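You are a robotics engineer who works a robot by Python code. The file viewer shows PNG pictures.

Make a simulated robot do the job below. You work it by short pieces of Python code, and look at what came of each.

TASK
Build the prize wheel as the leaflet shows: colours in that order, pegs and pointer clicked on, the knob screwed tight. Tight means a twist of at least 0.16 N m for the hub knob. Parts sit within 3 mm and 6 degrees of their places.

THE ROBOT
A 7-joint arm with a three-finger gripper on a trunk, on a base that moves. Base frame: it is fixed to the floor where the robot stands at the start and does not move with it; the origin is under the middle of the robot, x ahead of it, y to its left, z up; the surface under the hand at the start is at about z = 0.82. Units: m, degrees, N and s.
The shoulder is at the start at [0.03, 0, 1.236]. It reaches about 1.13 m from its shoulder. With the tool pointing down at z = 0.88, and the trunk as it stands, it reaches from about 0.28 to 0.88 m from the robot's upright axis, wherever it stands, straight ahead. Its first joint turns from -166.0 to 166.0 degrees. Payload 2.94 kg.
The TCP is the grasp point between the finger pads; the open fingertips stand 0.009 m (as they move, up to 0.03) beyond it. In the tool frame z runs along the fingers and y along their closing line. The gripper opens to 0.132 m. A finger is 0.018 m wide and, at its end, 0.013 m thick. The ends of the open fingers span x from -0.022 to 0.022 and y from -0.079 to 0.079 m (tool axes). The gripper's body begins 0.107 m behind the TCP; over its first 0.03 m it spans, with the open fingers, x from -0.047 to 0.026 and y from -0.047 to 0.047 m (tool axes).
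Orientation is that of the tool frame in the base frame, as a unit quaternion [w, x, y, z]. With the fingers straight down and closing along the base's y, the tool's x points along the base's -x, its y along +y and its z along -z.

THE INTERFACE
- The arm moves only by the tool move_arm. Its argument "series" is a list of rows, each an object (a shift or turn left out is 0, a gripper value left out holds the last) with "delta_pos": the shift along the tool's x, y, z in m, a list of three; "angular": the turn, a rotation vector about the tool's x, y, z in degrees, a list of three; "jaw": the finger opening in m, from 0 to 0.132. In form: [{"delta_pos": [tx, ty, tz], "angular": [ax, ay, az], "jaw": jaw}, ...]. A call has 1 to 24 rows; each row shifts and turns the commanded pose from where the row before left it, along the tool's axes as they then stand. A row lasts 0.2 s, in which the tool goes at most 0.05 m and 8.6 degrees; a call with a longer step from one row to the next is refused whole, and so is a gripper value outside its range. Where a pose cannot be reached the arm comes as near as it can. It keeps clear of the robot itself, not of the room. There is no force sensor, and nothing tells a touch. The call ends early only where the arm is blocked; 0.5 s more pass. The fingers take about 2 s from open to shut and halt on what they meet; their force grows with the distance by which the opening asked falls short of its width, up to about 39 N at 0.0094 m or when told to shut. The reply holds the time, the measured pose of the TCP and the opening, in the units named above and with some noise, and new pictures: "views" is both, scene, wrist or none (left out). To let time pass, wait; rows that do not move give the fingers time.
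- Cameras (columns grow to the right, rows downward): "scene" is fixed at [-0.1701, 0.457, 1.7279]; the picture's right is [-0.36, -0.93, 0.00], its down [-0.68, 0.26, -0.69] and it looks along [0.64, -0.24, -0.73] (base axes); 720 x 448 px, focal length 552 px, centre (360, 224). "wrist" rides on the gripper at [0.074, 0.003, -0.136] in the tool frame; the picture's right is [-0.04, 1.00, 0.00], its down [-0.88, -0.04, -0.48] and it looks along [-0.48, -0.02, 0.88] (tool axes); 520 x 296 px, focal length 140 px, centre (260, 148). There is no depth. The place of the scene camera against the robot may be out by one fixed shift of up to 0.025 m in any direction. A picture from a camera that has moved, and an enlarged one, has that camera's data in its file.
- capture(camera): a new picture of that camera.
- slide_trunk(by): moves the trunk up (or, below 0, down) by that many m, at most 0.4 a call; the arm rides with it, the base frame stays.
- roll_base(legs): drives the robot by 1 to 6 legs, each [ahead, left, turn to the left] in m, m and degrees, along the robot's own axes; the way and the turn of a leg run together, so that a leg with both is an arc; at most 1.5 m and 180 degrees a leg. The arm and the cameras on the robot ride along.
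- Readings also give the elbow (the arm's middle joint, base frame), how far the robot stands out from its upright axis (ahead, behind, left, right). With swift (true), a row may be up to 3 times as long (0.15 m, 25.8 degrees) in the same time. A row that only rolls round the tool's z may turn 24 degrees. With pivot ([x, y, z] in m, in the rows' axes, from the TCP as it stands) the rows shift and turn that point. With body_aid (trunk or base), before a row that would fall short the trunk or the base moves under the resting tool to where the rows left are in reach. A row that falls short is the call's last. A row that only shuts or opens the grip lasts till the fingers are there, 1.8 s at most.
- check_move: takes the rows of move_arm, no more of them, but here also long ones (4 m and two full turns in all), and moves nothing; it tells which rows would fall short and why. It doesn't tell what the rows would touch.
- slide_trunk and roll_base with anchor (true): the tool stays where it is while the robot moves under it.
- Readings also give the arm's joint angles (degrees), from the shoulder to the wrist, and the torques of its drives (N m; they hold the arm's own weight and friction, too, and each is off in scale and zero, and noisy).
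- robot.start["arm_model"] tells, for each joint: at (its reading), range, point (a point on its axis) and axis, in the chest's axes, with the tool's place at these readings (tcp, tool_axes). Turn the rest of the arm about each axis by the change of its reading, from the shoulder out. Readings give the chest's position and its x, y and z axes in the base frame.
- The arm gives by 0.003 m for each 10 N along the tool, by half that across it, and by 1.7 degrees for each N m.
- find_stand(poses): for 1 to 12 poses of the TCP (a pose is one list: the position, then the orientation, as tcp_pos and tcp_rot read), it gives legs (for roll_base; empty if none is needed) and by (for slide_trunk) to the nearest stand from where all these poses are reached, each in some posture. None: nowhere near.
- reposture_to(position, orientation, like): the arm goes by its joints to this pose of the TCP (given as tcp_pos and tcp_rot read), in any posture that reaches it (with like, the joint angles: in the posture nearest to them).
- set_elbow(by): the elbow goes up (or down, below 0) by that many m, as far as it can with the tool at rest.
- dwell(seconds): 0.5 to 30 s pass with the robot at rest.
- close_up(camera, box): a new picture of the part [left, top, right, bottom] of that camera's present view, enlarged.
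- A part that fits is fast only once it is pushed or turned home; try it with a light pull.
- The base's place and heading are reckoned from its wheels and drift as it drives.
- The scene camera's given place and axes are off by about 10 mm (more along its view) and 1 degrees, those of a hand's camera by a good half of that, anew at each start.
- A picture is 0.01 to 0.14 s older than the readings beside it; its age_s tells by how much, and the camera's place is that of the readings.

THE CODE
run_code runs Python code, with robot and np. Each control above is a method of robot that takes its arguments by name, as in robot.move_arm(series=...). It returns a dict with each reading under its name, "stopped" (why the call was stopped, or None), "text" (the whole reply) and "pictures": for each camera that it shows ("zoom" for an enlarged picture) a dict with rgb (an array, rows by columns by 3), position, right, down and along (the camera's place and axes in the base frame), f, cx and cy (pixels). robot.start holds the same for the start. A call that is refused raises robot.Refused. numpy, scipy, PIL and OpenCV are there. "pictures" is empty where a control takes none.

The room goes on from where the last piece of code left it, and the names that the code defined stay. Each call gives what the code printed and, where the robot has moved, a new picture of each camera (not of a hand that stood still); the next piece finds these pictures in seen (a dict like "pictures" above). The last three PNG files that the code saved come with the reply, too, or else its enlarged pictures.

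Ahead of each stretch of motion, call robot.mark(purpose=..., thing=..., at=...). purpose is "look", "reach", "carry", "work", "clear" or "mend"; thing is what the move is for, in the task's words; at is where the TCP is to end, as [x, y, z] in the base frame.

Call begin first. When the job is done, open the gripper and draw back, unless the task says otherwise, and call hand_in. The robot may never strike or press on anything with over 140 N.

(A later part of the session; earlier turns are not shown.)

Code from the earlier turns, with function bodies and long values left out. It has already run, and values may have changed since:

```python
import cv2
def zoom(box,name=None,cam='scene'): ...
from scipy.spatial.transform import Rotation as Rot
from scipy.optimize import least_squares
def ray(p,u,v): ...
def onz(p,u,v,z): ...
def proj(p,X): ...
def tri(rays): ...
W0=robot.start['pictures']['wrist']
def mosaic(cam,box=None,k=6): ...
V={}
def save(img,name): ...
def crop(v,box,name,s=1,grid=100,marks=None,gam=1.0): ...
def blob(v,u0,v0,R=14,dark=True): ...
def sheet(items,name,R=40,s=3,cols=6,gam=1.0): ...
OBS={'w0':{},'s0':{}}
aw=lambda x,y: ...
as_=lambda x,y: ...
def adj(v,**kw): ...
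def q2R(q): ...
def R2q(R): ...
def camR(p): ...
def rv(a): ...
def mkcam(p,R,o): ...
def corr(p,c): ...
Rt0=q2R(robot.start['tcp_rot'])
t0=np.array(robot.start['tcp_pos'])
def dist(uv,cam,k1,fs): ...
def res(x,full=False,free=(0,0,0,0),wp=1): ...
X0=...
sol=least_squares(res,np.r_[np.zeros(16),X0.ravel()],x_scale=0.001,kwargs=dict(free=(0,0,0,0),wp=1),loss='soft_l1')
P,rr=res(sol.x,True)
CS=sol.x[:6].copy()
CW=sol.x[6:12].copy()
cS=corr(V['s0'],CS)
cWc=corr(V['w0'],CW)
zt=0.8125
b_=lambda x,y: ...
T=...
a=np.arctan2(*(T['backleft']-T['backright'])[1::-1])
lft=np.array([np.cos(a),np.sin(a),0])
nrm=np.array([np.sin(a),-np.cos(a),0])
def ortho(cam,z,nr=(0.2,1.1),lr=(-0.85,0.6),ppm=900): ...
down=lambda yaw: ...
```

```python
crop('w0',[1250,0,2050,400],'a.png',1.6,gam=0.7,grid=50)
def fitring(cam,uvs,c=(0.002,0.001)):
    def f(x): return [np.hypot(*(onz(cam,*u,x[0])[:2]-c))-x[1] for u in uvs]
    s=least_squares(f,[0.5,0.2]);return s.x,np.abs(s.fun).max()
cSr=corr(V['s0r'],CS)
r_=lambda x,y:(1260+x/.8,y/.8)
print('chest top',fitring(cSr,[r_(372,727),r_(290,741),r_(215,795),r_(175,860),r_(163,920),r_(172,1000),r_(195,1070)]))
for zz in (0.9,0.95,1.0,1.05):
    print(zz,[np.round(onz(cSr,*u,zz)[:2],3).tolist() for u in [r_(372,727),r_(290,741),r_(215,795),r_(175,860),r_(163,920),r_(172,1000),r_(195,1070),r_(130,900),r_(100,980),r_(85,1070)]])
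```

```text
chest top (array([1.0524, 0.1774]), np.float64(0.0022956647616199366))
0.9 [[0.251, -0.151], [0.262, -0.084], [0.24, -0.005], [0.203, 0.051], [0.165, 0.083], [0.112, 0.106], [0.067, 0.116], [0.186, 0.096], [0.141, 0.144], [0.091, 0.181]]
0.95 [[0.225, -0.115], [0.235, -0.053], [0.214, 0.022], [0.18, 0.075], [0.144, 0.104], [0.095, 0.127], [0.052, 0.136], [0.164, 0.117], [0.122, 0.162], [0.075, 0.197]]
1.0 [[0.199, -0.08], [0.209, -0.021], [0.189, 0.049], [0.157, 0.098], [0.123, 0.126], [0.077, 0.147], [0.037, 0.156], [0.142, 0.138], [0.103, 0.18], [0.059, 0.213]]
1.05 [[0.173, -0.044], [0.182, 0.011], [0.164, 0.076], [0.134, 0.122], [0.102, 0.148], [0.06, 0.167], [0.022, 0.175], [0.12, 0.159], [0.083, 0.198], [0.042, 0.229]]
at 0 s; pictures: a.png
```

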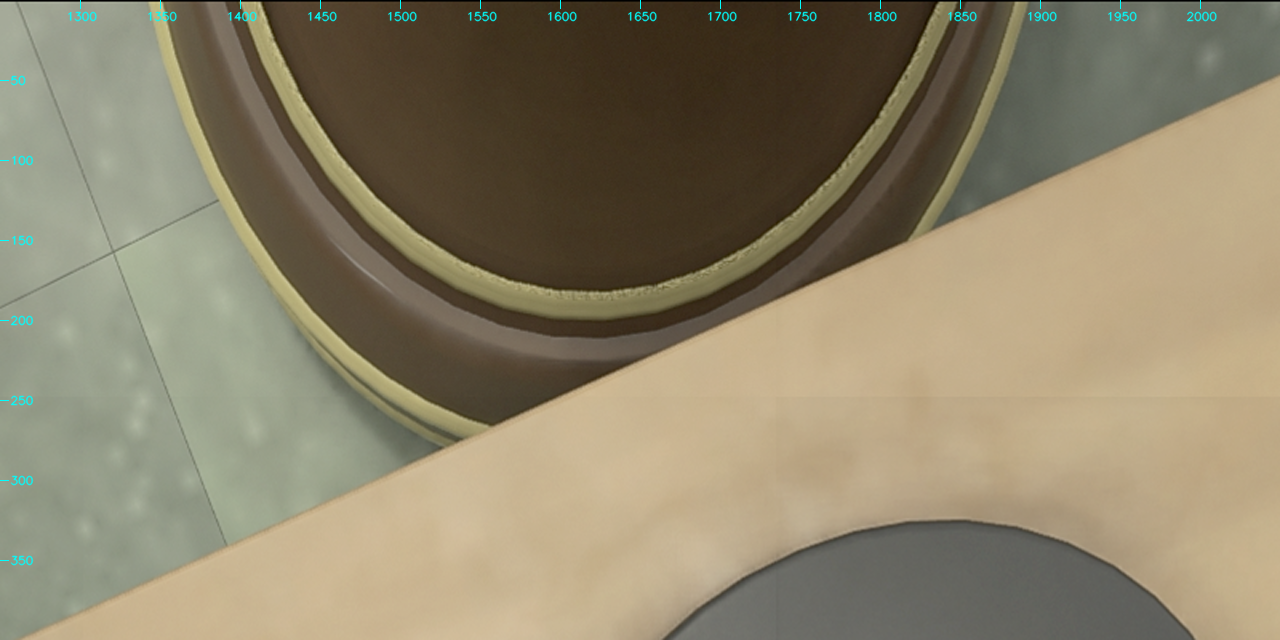

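```python
def silr(cam,u,c=(0.002,0.001)):
    o,d=ray(cam,*u);t=-((o[:2]-c)@d[:2])/(d[:2]@d[:2]);X=o+t*d;return round(float(np.hypot(*(X[:2]-c))),3),round(float(X[2]),3)
print([silr(cSr,u) for u in [r_(190,820),r_(160,855),r_(130,900),r_(100,980),r_(85,1070)]])
w_=lambda x,y:(1250+x/1.6,y/1.6)
print('inner',fitring(cWc,[w_(262,2),w_(330,145),w_(450,255),w_(600,292),w_(750,255),w_(870,145),w_(940,2)]))
print('inner2',fitring(cWc,[w_(248,2),w_(318,160),w_(450,282),w_(600,320),w_(750,282),w_(880,165),w_(958,2)]))
print('outer',fitring(cWc,[w_(150,2),w_(217,200),w_(320,365),w_(440,448),w_(925,236),w_(985,120),w_(1028,2)]))
# reach tests
def rows_to(p0,R0,p1,R1,jaw=None):
    r=dict(delta_pos=(R0.T@(np.array(p1)-p0)).tolist(),angular=np.degrees(Rot.from_matrix(R0.T@R1).as_rotvec()).tolist())
    if jaw is not None:r['jaw']=float(jaw)
    return r
RD=np.diag([-1.,1,-1])
def Rd(yaw): return rv([0,0,np.radians(yaw)])@RD
for x in (0.86,0.88,0.90,0.92):
    print(x,robot.check_move(series=[rows_to(t0,Rt0,[x,0,0.84],Rd(0))])['text'])
for x in (0.32,0.28,0.25):
    print(x,robot.check_move(series=[rows_to(t0,Rt0,[x,0,0.9],Rd(0))])['text'])
```

```text
[(0.178, 1.1), (0.187, 1.063), (0.196, 1.012), (0.2, 0.909), (0.192, 0.766)]
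inner (array([0.1951, 0.2077]), np.float64(0.003436142954301502))
inner2 (array([0.1826, 0.2178]), np.float64(0.0025304250287027374))
outer (array([0.0439, 0.2827]), np.float64(0.00729869351719209))
0.86 every row is in reach
0.88 every row is in reach
0.9 would fall short: row 1 (row 1: the arm is stretched; short by 0.011 m and 0.0 degrees; the last pose is in reach with the trunk moved by -0.15 m; with body_aid the robot looks for a place from which the rows are in reach)
0.92 would fall short: row 1 (row 1: the arm is stretched; short by 0.033 m and 0.0 degrees; no clear posture reaches the last pose from here; it does with the base 0.1 m ahead and 0.0 to the left; it does with the tool turned by [0.0, -30.0, 0.0] degrees about the base axes; with body_aid the robot looks for a place from which the rows are in reach)
0.32 every row is in reach
0.28 every row is in reach
0.25 would fall short: row 1 (row 1: the arm would meet the robot's body; short by 0.026 m and 0.0 degrees; the last pose is in reach with the trunk moved by -0.05 m; with body_aid the robot looks for a place from which the rows are in reach)
at 0 s; pictures: scene, wrist
```

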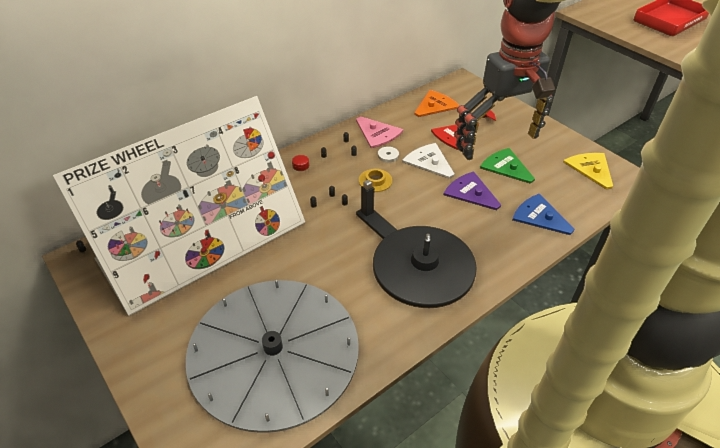

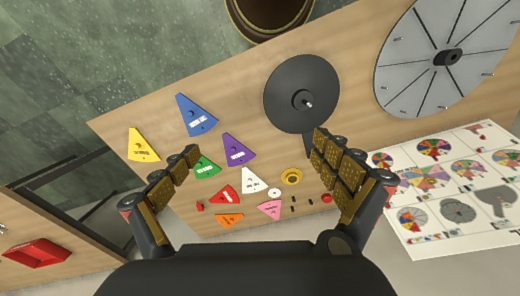

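```python
LOG=[]
def rd(r):
    LOG.append({k:v for k,v in r.items() if k not in('pictures',)})
    return r
def leg_to(r,xy,head):
    x,y,h=r['robot x, y, heading'];th=np.radians(head-h)
    d=np.array(xy)-[x,y];a=np.radians(h)+th/2
    v=np.array([[np.cos(a),np.sin(a)],[-np.sin(a),np.cos(a)]])@d/np.sinc(th/2/np.pi)
    return [float(v[0]),float(v[1]),float(head-h)]
HEAD=np.degrees(np.arctan2(nrm[1],nrm[0]))
def NL(n,l,z=0): return n*nrm+l*lft+np.array([0,0,z])
def nl(X): return np.array([X@nrm,X@lft,X[2]])
leg=leg_to(robot.start,NL(0.08,-0.31)[:2],HEAD);print(leg)
robot.mark(purpose='reach',thing='washer',at=NL(0.57,-0.40,1.119).tolist())
r=rd(robot.roll_base(legs=[leg]));print(r['text'])
for k,p in r['pictures'].items(): print(k,{a:b for a,b in p.items() if a!='rgb'})
p=robot.capture(camera='wrist')['pictures']['wrist'];print({a:b for a,b in p.items() if a!='rgb'})
Rt=q2R(r['tcp_rot']);print(Rt.T@(p['position']-r['tcp_pos']),'\n',Rt.T@camR(p))
print(nl(np.r_[r['robot x, y, heading'][:2],0]))
```

```text
[0.12402625233200197, -0.29636240694717203, 17.213901958192288]
time: 2.6
tcp_pos: [0.6658, -0.2075, 1.1188]
tcp_rot: [-0.002, -0.153, 0.988, 0.0]
width: 0.1321
joint angles: [11.0, 1.5, 23.5, 108.7, 0.0, 46.1, -11.0]
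joint torques: [-0.07, -18.95, -16.59, -10.1, 0.15, 0.07, -0.03]
elbow: [0.3352, -0.247, 1.6439]
trunk travel left (down, up): [-0.3, 0.24]
robot x, y, heading: [0.174, -0.2721, 17.5]
stands out: [0.55, 0.29, 0.273, 0.27]
chest position: [0.1766, -0.27, 1.2356]
chest axes: [[0.9533, 0.302, -0.0039], [-0.302, 0.9533, 0.0001], [0.0038, 0.0011, 1.0]]
scene {'position': array([-0.1702,  0.4571,  1.7279]), 'right': array([-0.3554, -0.9347,  0.    ]), 'down': array([-0.6791,  0.2582, -0.6872]), 'along': array([ 0.6423, -0.2442, -0.7265]), 'f': 552.3, 'cx': 360.0, 'cy': 224.0, 'age_s': 0.034}
{'position': array([ 0.5943, -0.2273,  1.2542]), 'right': array([-0.2598,  0.9657, -0.0008]), 'down': array([0.8509, 0.2294, 0.4726]), 'along': array([ 0.4566,  0.1221, -0.8812]), 'f': 140.3, 'cx': 260.0, 'cy': 148.0, 'age_s': 0.04}
[ 0.0747  0.0028 -0.1351] 
 [[-0.0444 -0.8785 -0.4756]
 [ 0.999  -0.0385 -0.0223]
 [ 0.0013 -0.4761  0.8794]]
[ 0.0846 -0.3117  0.    ]
at 3 s; pictures: scene, wrist
```

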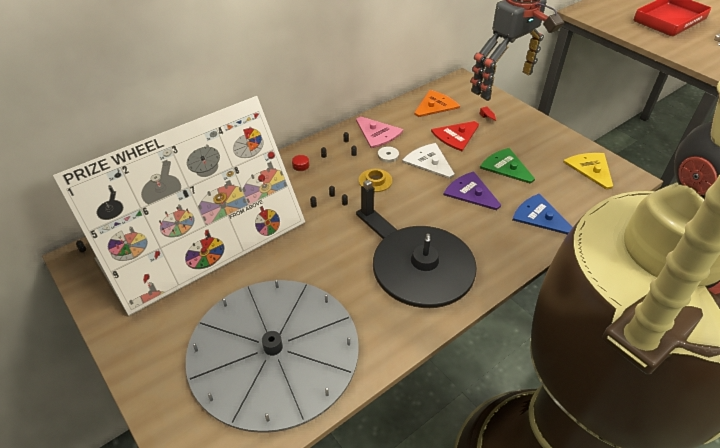

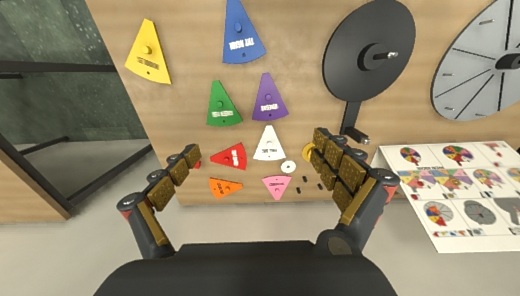

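```python
def snap(name,box=None,k=6):
    V[name]=mosaic('wrist',box,k);L=LOG[-1]
    V[name]['tcp']=(np.array(L['tcp_pos']),np.array(L['tcp_rot']));V[name]['log']=L;OBS.setdefault(name,{});return V[name]
def ssnap(name,box=None,k=6):
    V[name]=mosaic('scene',box,k);L=LOG[-1]
    for a in('position','right','down','along'): V[name][a]=V['s0'][a]
    V[name]['tcp']=(np.array(L['tcp_pos']),np.array(L['tcp_rot']));V[name]['log']=L;OBS.setdefault(name,{});return V[name]
snap('w1',[80,0,520,250]);ssnap('s1',[400,0,600,150])
crop('w1',[600,0,3120,1400],'a.png',0.6)
crop('s1',[2400,0,3600,900],'b.png',1.1)
```

```text
at 3 s; pictures: a.png, b.png
```

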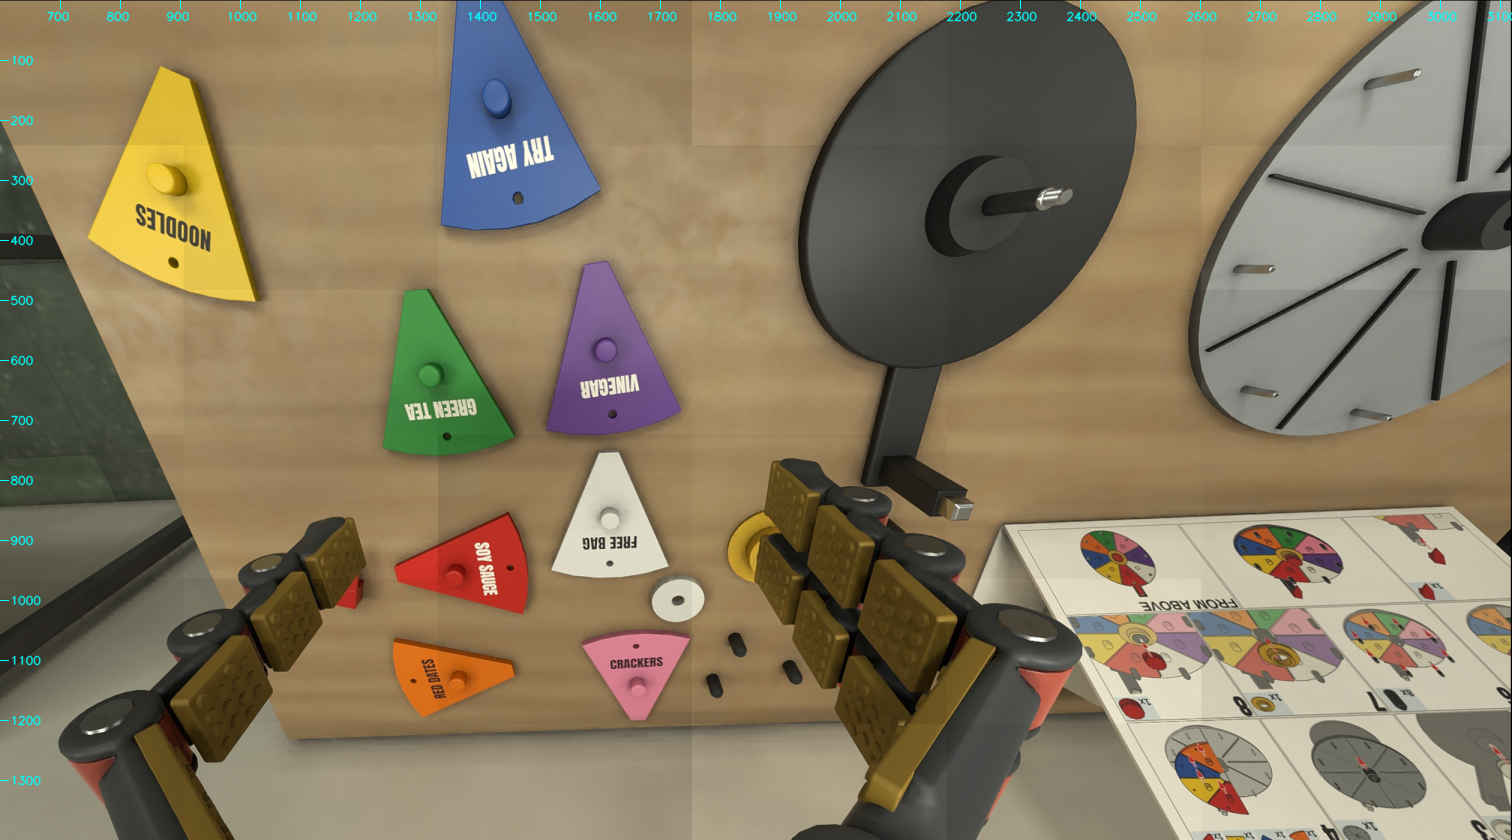

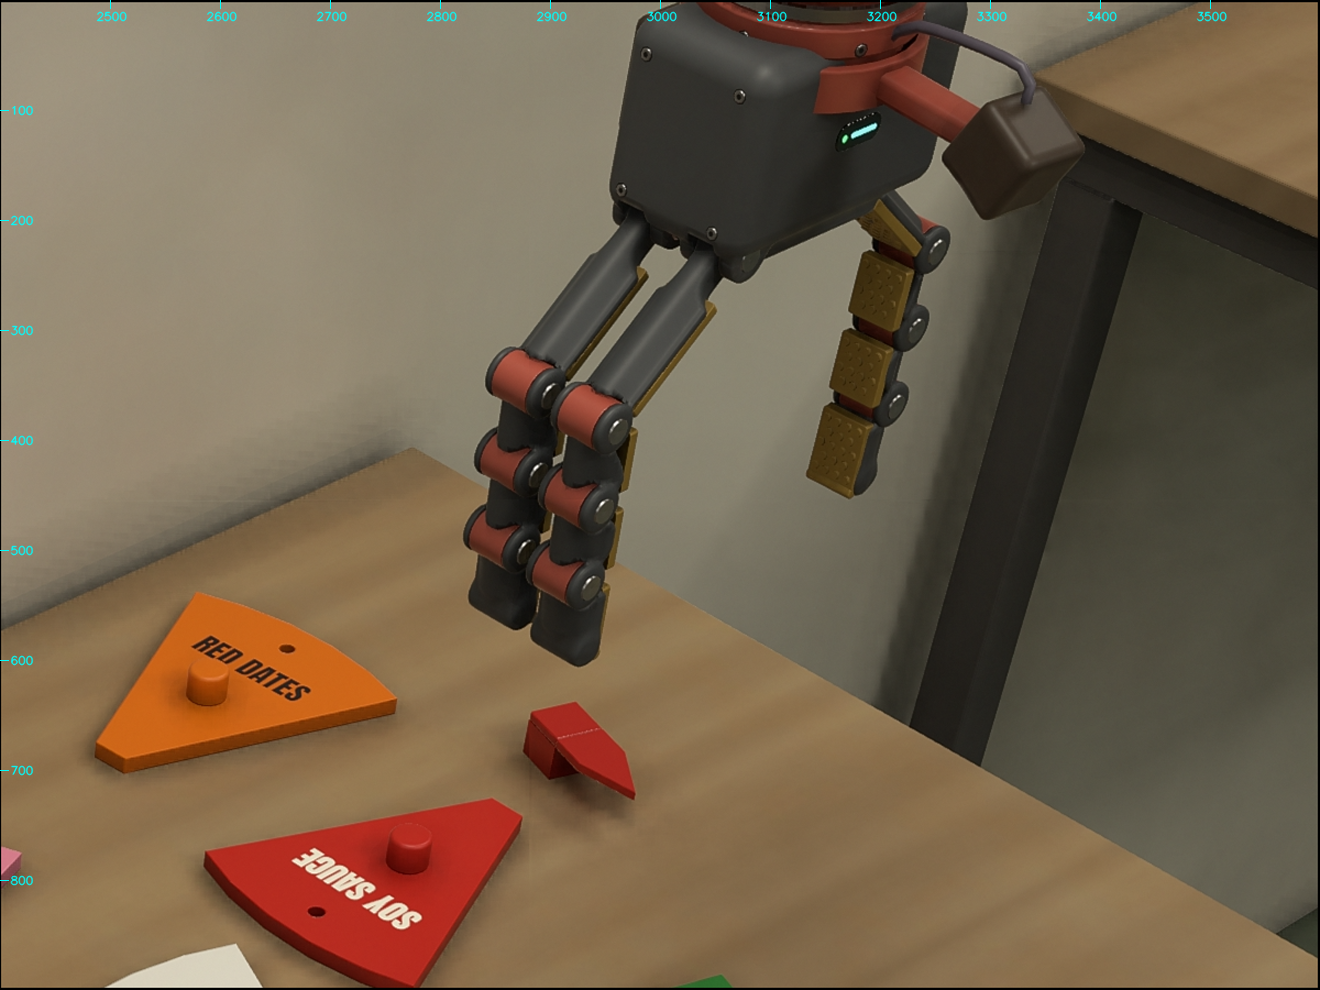

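```python
RWB=rv([0,0,-np.radians(HEAD)])   # base->table axes
STAND={0:np.zeros(3),1:np.zeros(3)};CUR=[1]
def stT(st):  # odometry frame (table axes) -> world
    s=STAND[st] if not isinstance(st,np.ndarray) else st
    return rv([0,0,s[2]]),np.array([s[0],s[1],0.])
def B2W(p,R=None,st=None):
    A,b=stT(CUR[0] if st is None else st)
    p=A@RWB@np.asarray(p,float)+b
    return p if R is None else (p,A@RWB@R)
def W2B(p,R=None,st=None):
    A,b=stT(CUR[0] if st is None else st)
    p=RWB.T@A.T@(np.asarray(p,float)-b)
    return p if R is None else (p,RWB.T@A.T@R)
def Rq(q): return rv(np.radians([q[4],q[5],0]))@rv([0,0,np.radians(q[3])])@RD
def qof(p,R,near=0):
    z=R[:,2];ax=np.cross([0,0,-1.],z);s=np.linalg.norm(ax);t=ax/(s+1e-12)*np.arctan2(s,-z[2])
    M=rv(t).T@R@RD.T;y=np.degrees(np.arctan2(M[1,0],M[0,0]));y=(y-near+180)%360-180+near
    return np.array([*p,y,*np.degrees(t[:2])])
MP=np.array([0.0745,0.0028,-0.1356]);MR=Rot.from_matrix([Rt0.T@camR(W0),Rt.T@camR(p)]).mean().as_matrix()
def meas(L=None,near=None):
    L=L or LOG[-1]
    return qof(*B2W(L['tcp_pos'],q2R(L['tcp_rot'])),near=CMD[3] if near is None else near)
def Q(n,l,z,yaw,tx=0,ty=0): return np.array([n,l,z,yaw,tx,ty],float)
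def plan(q0,wps,w=40.,acc=2.2):
    # wps: dicts q, v (speed on the way to it), b (blend radius at it), jaw (ordered as its leg begins)
    qs=[q0]+[x['q'] for x in wps];D=[];seg=[]
    Lm=[max(np.linalg.norm(qs[i+1][:3]-qs[i][:3]),np.linalg.norm(qs[i+1][3:]-qs[i][3:])*0.25/w*0.3,1e-9) for i in range(len(wps))]
    fa=[0]*len(wps);fb=[0]*len(wps)
    for i in range(len(wps)-1):
        b=wps[i].get('b',0.04);fb[i]=min(b/Lm[i],0.5 if i>0 else .8);fa[i+1]=min(b/Lm[i+1],0.5 if i+2<len(wps) else .8)
    for i in range(len(wps)):
        a=qs[i]+(qs[i+1]-qs[i])*fa[i];b=qs[i+1]-(qs[i+1]-qs[i])*fb[i]
        for t in np.linspace(0,1,60,endpoint=False): D.append(a+(b-a)*t);seg.append(i)
        if i+1<len(wps):
            c=qs[i+1]+(qs[i+2]-qs[i+1])*fa[i+1]
            for t in np.linspace(0,1,40,endpoint=False): D.append((1-t)**2*b+2*t*(1-t)*qs[i+1]+t*t*c);seg.append(i+(t>=.5))
    D.append(qs[-1]);D=np.array(D);seg=np.array(seg)
    dd=np.diff(D,axis=0);dp=np.linalg.norm(dd[:,:3],axis=1);da=np.linalg.norm(dd[:,3:],axis=1)
    ds=np.maximum(dp/0.235,da/w)+1e-9      # time at top speed
    vl=np.array([wps[s].get('v',0.235) for s in seg]);u=np.minimum(1,ds/np.maximum(dp/vl,1e-12))
    U=np.r_[0,np.minimum(u[:-1],u[1:]),0]
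    for i in range(len(ds)): U[i+1]=min(U[i+1],np.sqrt(U[i]**2+2*acc*ds[i]))
    for i in range(len(ds)-1,-1,-1): U[i]=min(U[i],np.sqrt(U[i+1]**2+2*acc*ds[i]))
    Tm=np.r_[0,np.cumsum(ds/np.maximum((U[:-1]+U[1:])/2,1e-6))]
    N=max(1,int(np.ceil(Tm[-1]/0.2-1e-6)));ts=np.linspace(0,Tm[-1],N+1)
    Qs=np.stack([np.interp(ts,Tm,D[:,j]) for j in range(6)],1)
    sg=seg[np.clip(np.searchsorted(Tm,ts[:-1]+1e-6)-1,0,len(seg)-1)]
    rows=[];done=-1
    for i in range(N):
        j=None
        for s in range(done+1,sg[i]+1):
            if 'jaw' in wps[s]: j=wps[s]['jaw']
        done=max(done,sg[i])
        rows.append(rows_to(Qs[i][:3],Rq(Qs[i]),Qs[i+1][:3],Rq(Qs[i+1]),j))
    return rows,Qs
def go(*wps,dry=False,views='none',extra=0,**kw):
    global CMD
    wps=[x if isinstance(x,dict) else dict(q=x) for x in wps]
    rows,Qs=plan(CMD,wps,**kw)
    rows+= [dict(delta_pos=[0,0,0]) for _ in range(extra)]
    if dry:
        st=max(1,int(np.ceil((len(Qs)-1)/24)));idx=list(range(0,len(Qs)-1,st))+[len(Qs)-1]
        print(len(rows),'rows:',robot.check_move(series=[rows_to(Qs[a][:3],Rq(Qs[a]),Qs[b][:3],Rq(Qs[b])) for a,b in zip(idx,idx[1:])])['text']);return Qs
    for i in range(0,len(rows),24):
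        r=rd(robot.move_arm(series=rows[i:i+24],views='wrist'))
        LOG[-1]['cam']={a:b for a,b in r['pictures']['wrist'].items() if a!='rgb'}
        CMD=Qs[min(i+24,len(Qs)-1)].copy();LOG[-1]['cmd']=CMD.copy()
        if r['stopped']: print('STOPPED',r['text']);break
    report(len(rows));return r
def camq(L=None):
    L=L or LOG[-1];c=L['cam'];R=camR(c)@MR.T
    return qof(*B2W(c['position']-R@MP,R),near=CMD[3])
def report(n=''):
    L=LOG[-1];f=np.array([1e3,1e3,1e3,1,1,1])
    print('t',L['time'],'rows',n,'cmd',CMD,'\n  meas-cmd',((meas()-CMD)*f).round(2),'cam-cmd',((camq()-CMD)*f).round(2) if 'cam' in L else '','w',L['width'],'\n  j',L['joint angles'],'tq',L['joint torques'],'trunk',L['trunk travel left (down, up)'])
def mark(purpose,thing,q): robot.mark(purpose=purpose,thing=thing,at=[float(a) for a in W2B(q[:3])])
LOG[-1]['cam']={a:b for a,b in p.items() if a!='rgb'}
CMD=np.zeros(6);CMD=camq();CMD[4:]=0;report()
q=Q(0.80,-0.30,0.95,10)
Qs=go(dict(q=q,jaw=0.075),dry=True);print(Qs)
```

```text
t 2.6 rows  cmd [ 0.5731 -0.3972  1.1184  0.2107  0.      0.    ] 
  meas-cmd [ 0.09 -0.03  0.45 -0.02  0.03  0.23] cam-cmd [0.   0.   0.   0.   0.02 0.19] w 0.1321 
  j [11.0, 1.5, 23.5, 108.7, 0.0, 46.1, -11.0] tq [-0.07, -18.95, -16.59, -10.1, 0.15, 0.07, -0.03] trunk [-0.3, 0.24]
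9 rows: every row is in reach
[[ 0.5731 -0.3972  1.1184  0.2107  0.      0.    ]
 [ 0.5804 -0.3941  1.113   0.5243  0.      0.    ]
 [ 0.602  -0.3848  1.0969  1.4582  0.      0.    ]
 [ 0.6352 -0.3706  1.0723  2.8903  0.      0.    ]
 [ 0.6694 -0.3559  1.0469  4.367   0.      0.    ]
 [ 0.7037 -0.3413  1.0215  5.8437  0.      0.    ]
 [ 0.7379 -0.3266  0.9961  7.3204  0.      0.    ]
 [ 0.7711 -0.3124  0.9715  8.7525  0.      0.    ]
 [ 0.7927 -0.3031  0.9554  9.6864  0.      0.    ]
 [ 0.8    -0.3     0.95   10.      0.      0.    ]]
at 3 s; pictures: scene, wrist
```

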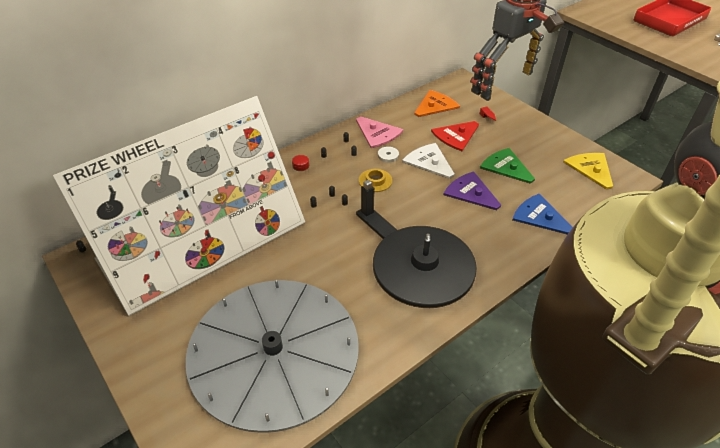

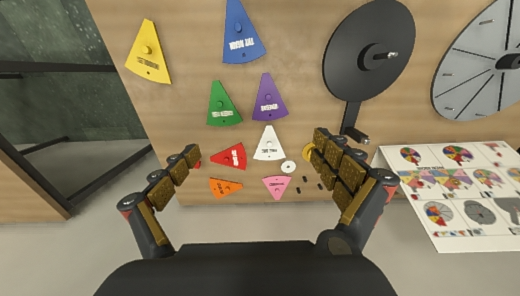

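```python
q=Q(0.815,-0.302,0.92,12)
mark('reach','washer',q)
go(dict(q=q,jaw=0.075))
snap('w2');ssnap('s2',[330,0,520,190])
crop('w2',[0,0,3120,1776],'a.png',0.5)
crop('s2',[2000,0,3100,1100],'b.png',0.9)
```

```text
t 5.6 rows 10 cmd [ 0.815 -0.302  0.92  12.     0.     0.   ] 
  meas-cmd [ 0.39 -1.33  0.8  -0.23 -0.22  0.24] cam-cmd [-1.29 -0.74  0.58 -0.22 -0.17  0.22] w 0.0743 
  j [-0.4, 43.8, 21.0, 70.1, -0.2, 45.0, -10.9] tq [0.46, -34.18, -21.77, -11.02, 0.05, 0.1, 0.03] trunk [-0.3, 0.24]
at 6 s; pictures: scene, wrist, a.png, b.png
```

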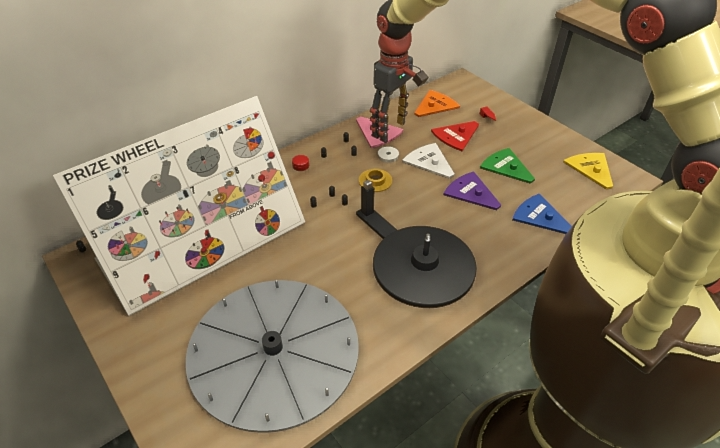

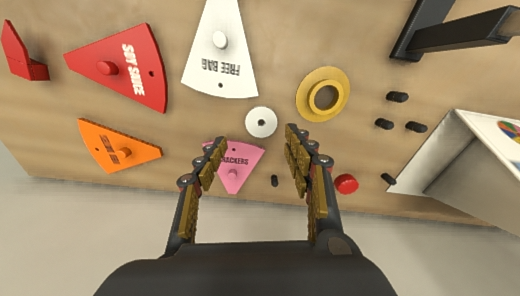

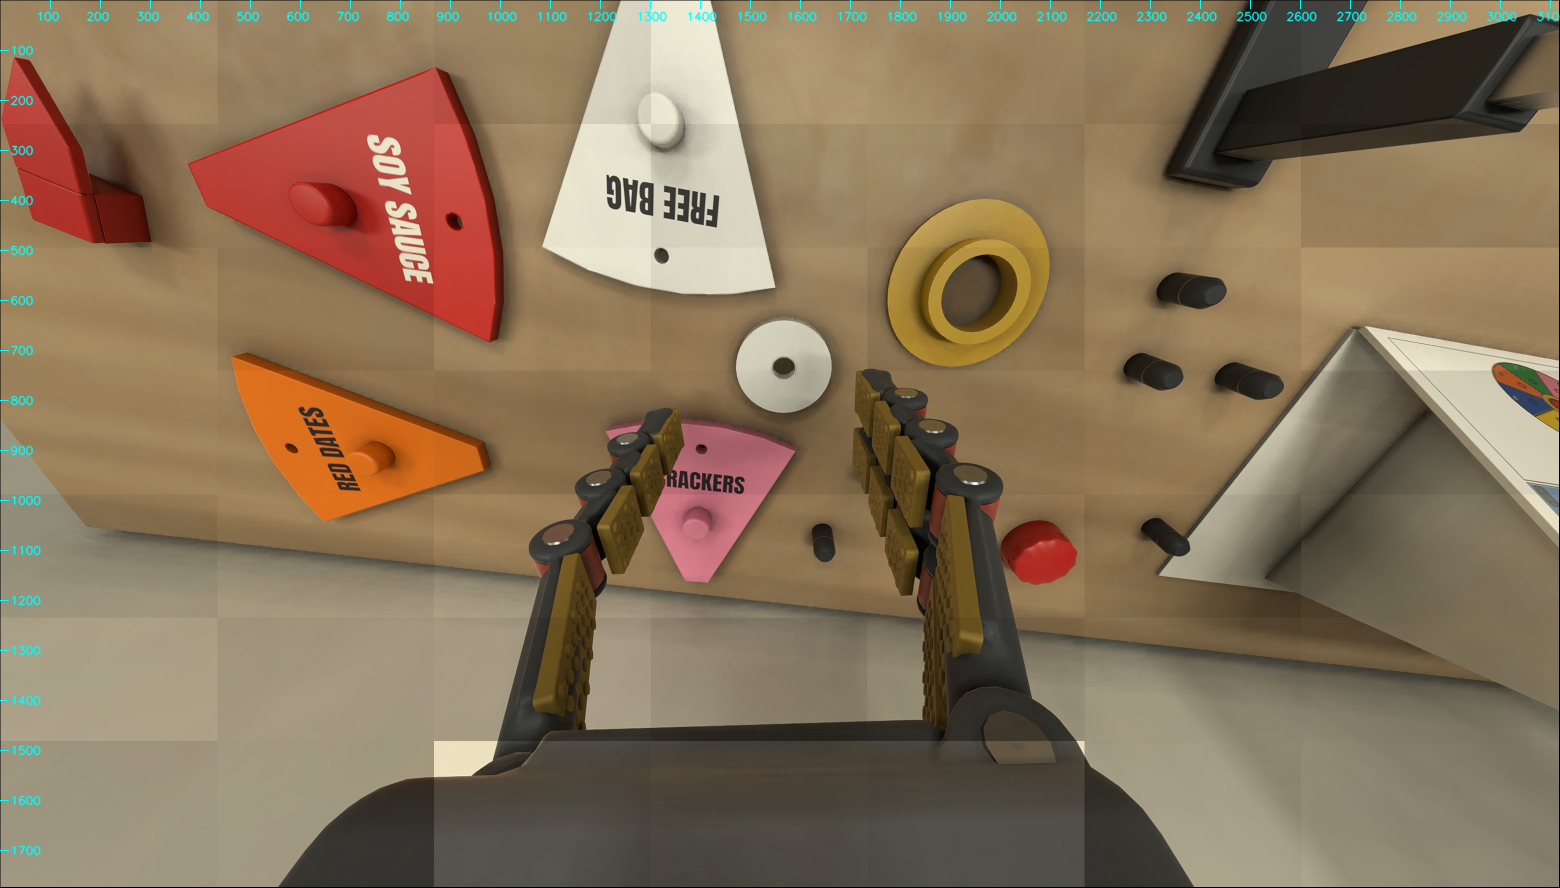

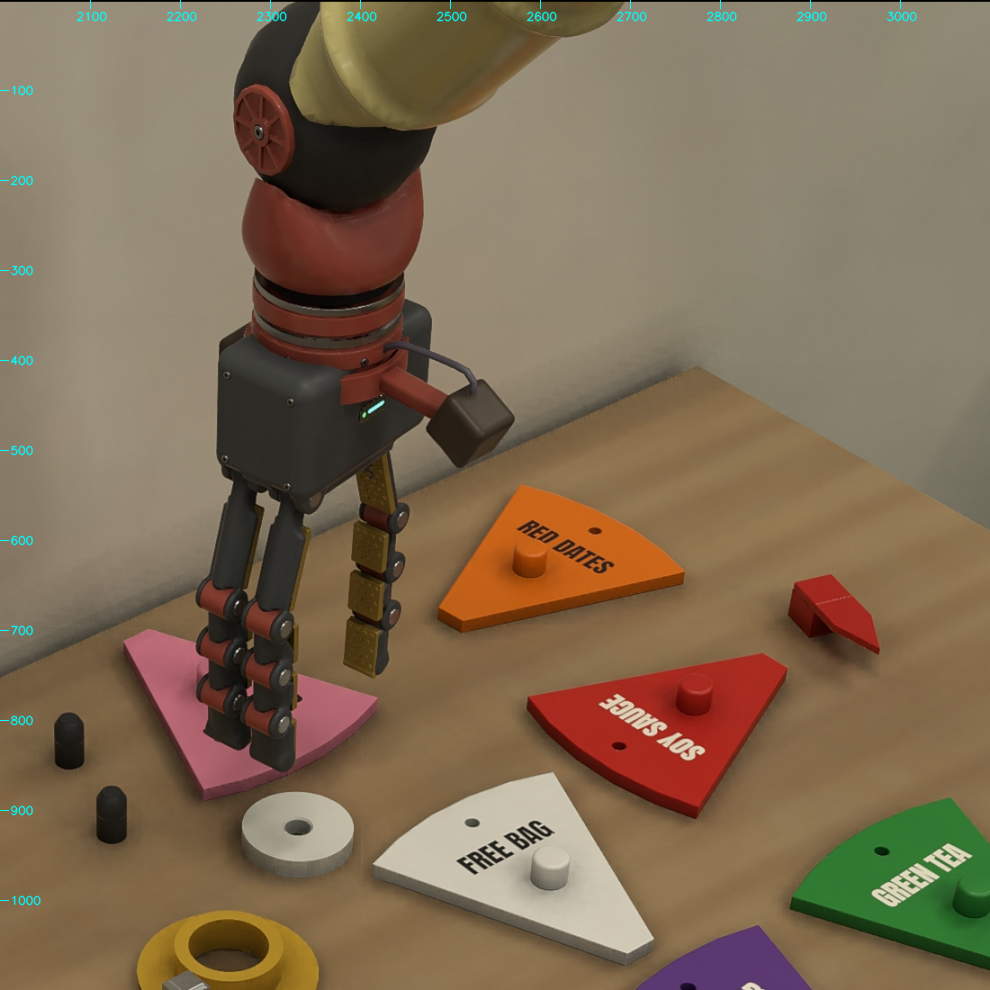

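```python
CAL=dict(cs=CS.copy(),cw=CW.copy())
VST={'w0':0,'w1':1,'w2':1};VN={}   # stand of each wrist view, per-view pose correction
STAND[0]=np.zeros(3)
def cam(v,cs=None,cw=None,vn=None,st=None):
    p=V[v]
    if p['cam']=='scene':
        c=corr(V['s0'],CAL['cs'] if cs is None else cs);return mkcam(p,RWB@camR(c),RWB@c['position'])
    R=camR(p);o=np.array(p['position'],float)
    o,R=B2W(o,R,VST[v] if st is None else st)
    n=VN.get(v,np.zeros(6)) if vn is None else vn
    o=o+n[:3];R=rv(n[3:])@R
    c=CAL['cw'] if cw is None else cw
    return mkcam(p,R@rv(c[3:]),o+R@c[:3])
def toolpose(v,vn=None,st=None):
    p=V[v];o,R=B2W(np.array(p['position'],float),camR(p),VST[v] if st is None else st)
    n=VN.get(v,np.zeros(6)) if vn is None else vn
    o=o+n[:3];R=rv(n[3:])@R@MR.T
    return o-R@MP,R
def gray(a): return a.astype(np.float32)@np.array([.3,.5,.2],np.float32)
def patch(c,X,nv,half,res):
    e1=np.cross(nv,[1,0.01,0]);e1/=np.linalg.norm(e1);e2=np.cross(nv,e1)
    g=np.arange(-half,half+1)*res
    uv=(proj(c,X+g[None,:,None]*e1+g[:,None,None]*e2)-.5).astype(np.float32)
    return gray(cv2.remap(c['rgb'],uv[...,0],uv[...,1],cv2.INTER_LINEAR)),e1,e2
def match(cref,uvref,cnew,X,nv,size=0.012,search=0.012,res=0.00025):
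    o,d=ray(cref,*uvref);Xr=o+d*((X-o)@nv)/(d@nv)
    h=int(size/res);s=int(search/res)
    a,e1,e2=patch(cref,Xr,nv,h,res);b,_,_=patch(cnew,Xr,nv,h+s,res)
    a=cv2.GaussianBlur(a,(0,0),1);b=cv2.GaussianBlur(b,(0,0),1)
    m=cv2.matchTemplate(b,a,cv2.TM_CCOEFF_NORMED);_,sc,_,(x,y)=cv2.minMaxLoc(m)
    if not(0<x<2*s and 0<y<2*s): return None,0
    dx=.5*(m[y,x-1]-m[y,x+1])/(m[y,x-1]-2*m[y,x]+m[y,x+1]-1e-9);dy=.5*(m[y-1,x]-m[y+1,x])/(m[y-1,x]-2*m[y,x]+m[y+1,x]-1e-9)
    return proj(cnew,Xr+(x+dx-s)*res*e1+(y+dy-s)*res*e2),sc
LM={k:RWB@X for k,X in P.items() if k[0]!='f'};LN={};LREF={}
UP=np.array([0,0,1.])
c0=cam('s0')
# text landmarks on the wedges
txt=dict(blue=(1022,565),yellow=(1229,378),purple=(755,472),green=(893,372),white=(592,352),pink=(410,257),orange=(636,135))
for k,xy in txt.items():
    OBS['s0']['t_'+k]=np.array(as_(*xy));LM['t_'+k]=onz(c0,*as_(*xy),LM['h_'+k][2]);LN['t_'+k]=UP;LREF['t_'+k]='s0'
OBS['s1']['t_red']=np.array([2400+357/1.1,890/1.1]);LM['t_red']=onz(c0,*OBS['s1']['t_red'],LM['h_red'][2]);LN['t_red']=UP;LREF['t_red']='s1'
# leaflet landmarks
A,Bq,Cq=RWB@T['leafBL'],RWB@T['leafBR'],RWB@T['leafTR'];nL=np.cross(Bq-A,Cq-A);nL/=np.linalg.norm(nL);nL*=-np.sign(nL[0]);print(nL)
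for i,xy in enumerate([(783,458),(575,555),(400,665),(420,567),(513,365),(660,297),(797,237),(720,118),(605,168),(452,229),(572,250),(485,460),(712,415),(355,120+160),(322,535),(283,630),(720,195)]):
    k='L%d'%i;OBS['s0'][k]=np.array(b_(*xy));o,d=ray(c0,*OBS['s0'][k]);LM[k]=o+d*((A-o)@nL)/(d@nL);LN[k]=nL;LREF[k]='s0'
def inview(c,X,m=30):
    if (X-c['position'])@c['along']<0.02: return False
    u=proj(c,X);H,W=c['rgb'].shape[:2];return m<u[0]<W-m and m<u[1]<H-m and c['rgb'][int(u[1]),int(u[0])].max()>0
def automatch(v,th=0.85,search=0.012,keys=None):
    c=cam(v);out=[]
    for k in keys or LN:
        if v==LREF[k] or not inview(c,LM[k]): continue
        if (c['position']-LM[k])@LN[k]/np.linalg.norm(c['position']-LM[k])<0.3: continue
        u,sc=match(cam(LREF[k]),OBS[LREF[k]][k],c,LM[k],LN[k],size=0.009 if k[0]=='t' else 0.012,search=search)
        if sc>th: OBS[v][k]=u;out.append((k,round(sc,2)))
    return out
for v in('w0','w1','w2'): print(v,automatch(v))
w1_=lambda x,y:(600+x/.6,y/.6)
for k,xy in dict(blue=(518,198),yellow=(173.5,262.5),green=(447,436),purple=(612.5,414),white=(610,563.5),red=(510,568),orange=(413.5,681),pink=(636,646),washer=(678,600.5)).items(): OBS['w1']['h_'+k]=blob('w1',*w1_(*xy),R=16 if k in('washer','blue','yellow') else 12)
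for k,xy in dict(white=(661,256),red=(454,221.5),orange=(291.5,448),pink=(701,449),washer=(784,367)).items(): OBS['w2']['h_'+k]=blob('w2',xy[0]*2,xy[1]*2,R=34 if k=='washer' else 24)
OBS['w1'].update(axle=w1_(1064,195),dp1=w1_(1417,73),dp2=w1_(1271,269),dp3=w1_(1275,394),dp4=w1_(1388,417),tc=w1_(288,739))
OBS['w2'].update(tc=(174,1054))
sheet([(v,OBS[v][k],k) for v in('w1','w2') for k in OBS[v] if k[0] not in 'Lt' or k=='tc'],'a.png',R=25,s=4)
```

```text
[-0.8637  0.001   0.5039]
w0 [('t_blue', 0.99), ('t_yellow', 0.97), ('t_purple', 0.99), ('t_green', 0.99), ('t_white', 0.98), ('t_pink', 0.97), ('t_orange', 0.94), ('t_red', 0.98), ('L0', 0.98), ('L1', 0.98), ('L2', 0.99), ('L3', 0.98), ('L4', 0.99), ('L5', 0.99), ('L7', 0.98), ('L8', 0.99), ('L9', 0.98), ('L10', 0.96), ('L11', 0.98), ('L12', 0.98), ('L14', 0.86), ('L16', 0.99)]
w1 [('t_blue', 0.99), ('t_yellow', 0.99), ('t_purple', 0.99), ('t_green', 0.99), ('t_white', 0.99), ('t_pink', 0.98), ('t_orange', 0.97), ('t_red', 1.0), ('L0', 0.97), ('L1', 0.98), ('L2', 0.98), ('L3', 0.97), ('L4', 0.98), ('L5', 0.96), ('L6', 0.99), ('L7', 0.99), ('L8', 0.97), ('L10', 0.91), ('L11', 0.98), ('L12', 0.96), ('L16', 0.99)]
w2 [('t_white', 0.98), ('t_pink', 0.98), ('t_orange', 0.98), ('t_red', 0.98)]
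at 6 s; pictures: a.png
```

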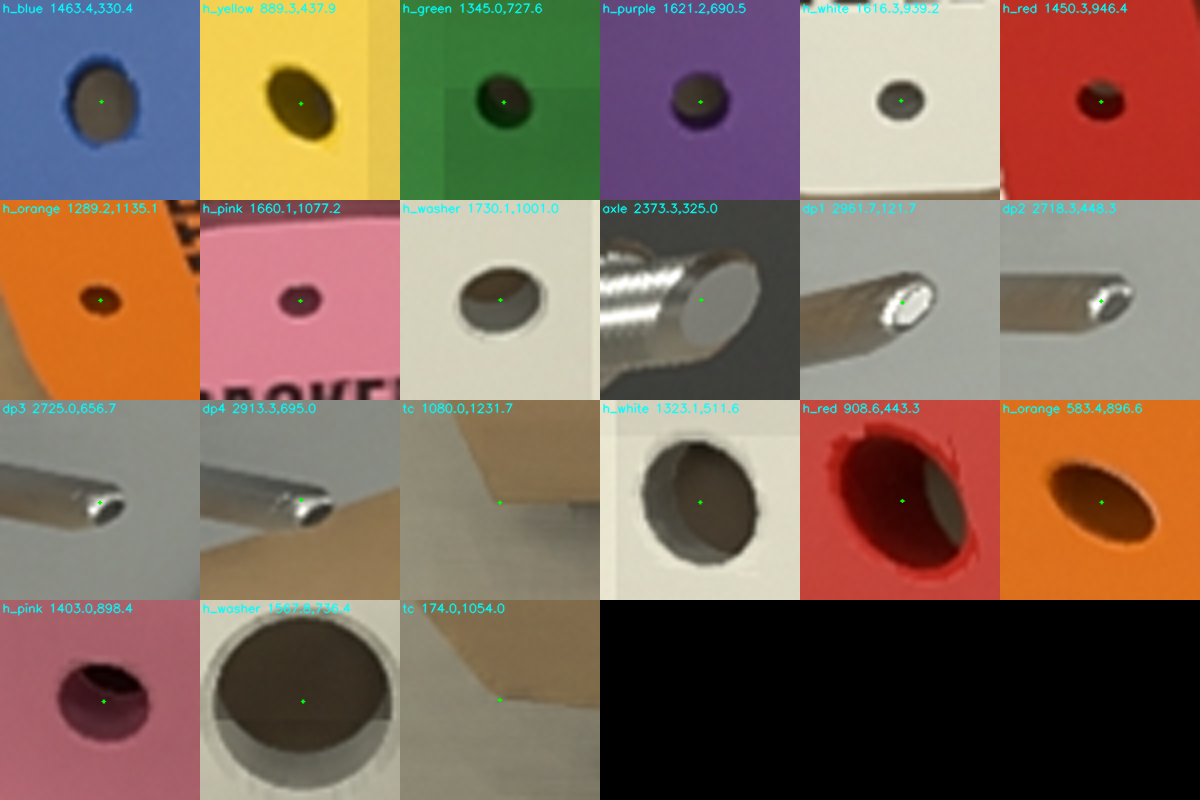

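```python
adj('w1',axle=(4.5,.3),dp1=(2.3,.7),dp2=(3,.7),dp3=(2.7,2),dp4=(4,2.7));adj('w2',h_washer=(0,-.3))
crop('w2',[1030,700,2050,1230],'a.png',1.5,grid=50,gam=0.7)
crop('s2',[2200,520,2480,880],'b.png',3.0,grid=20,gam=0.7)
```

```text
at 6 s; pictures: a.png, b.png
```

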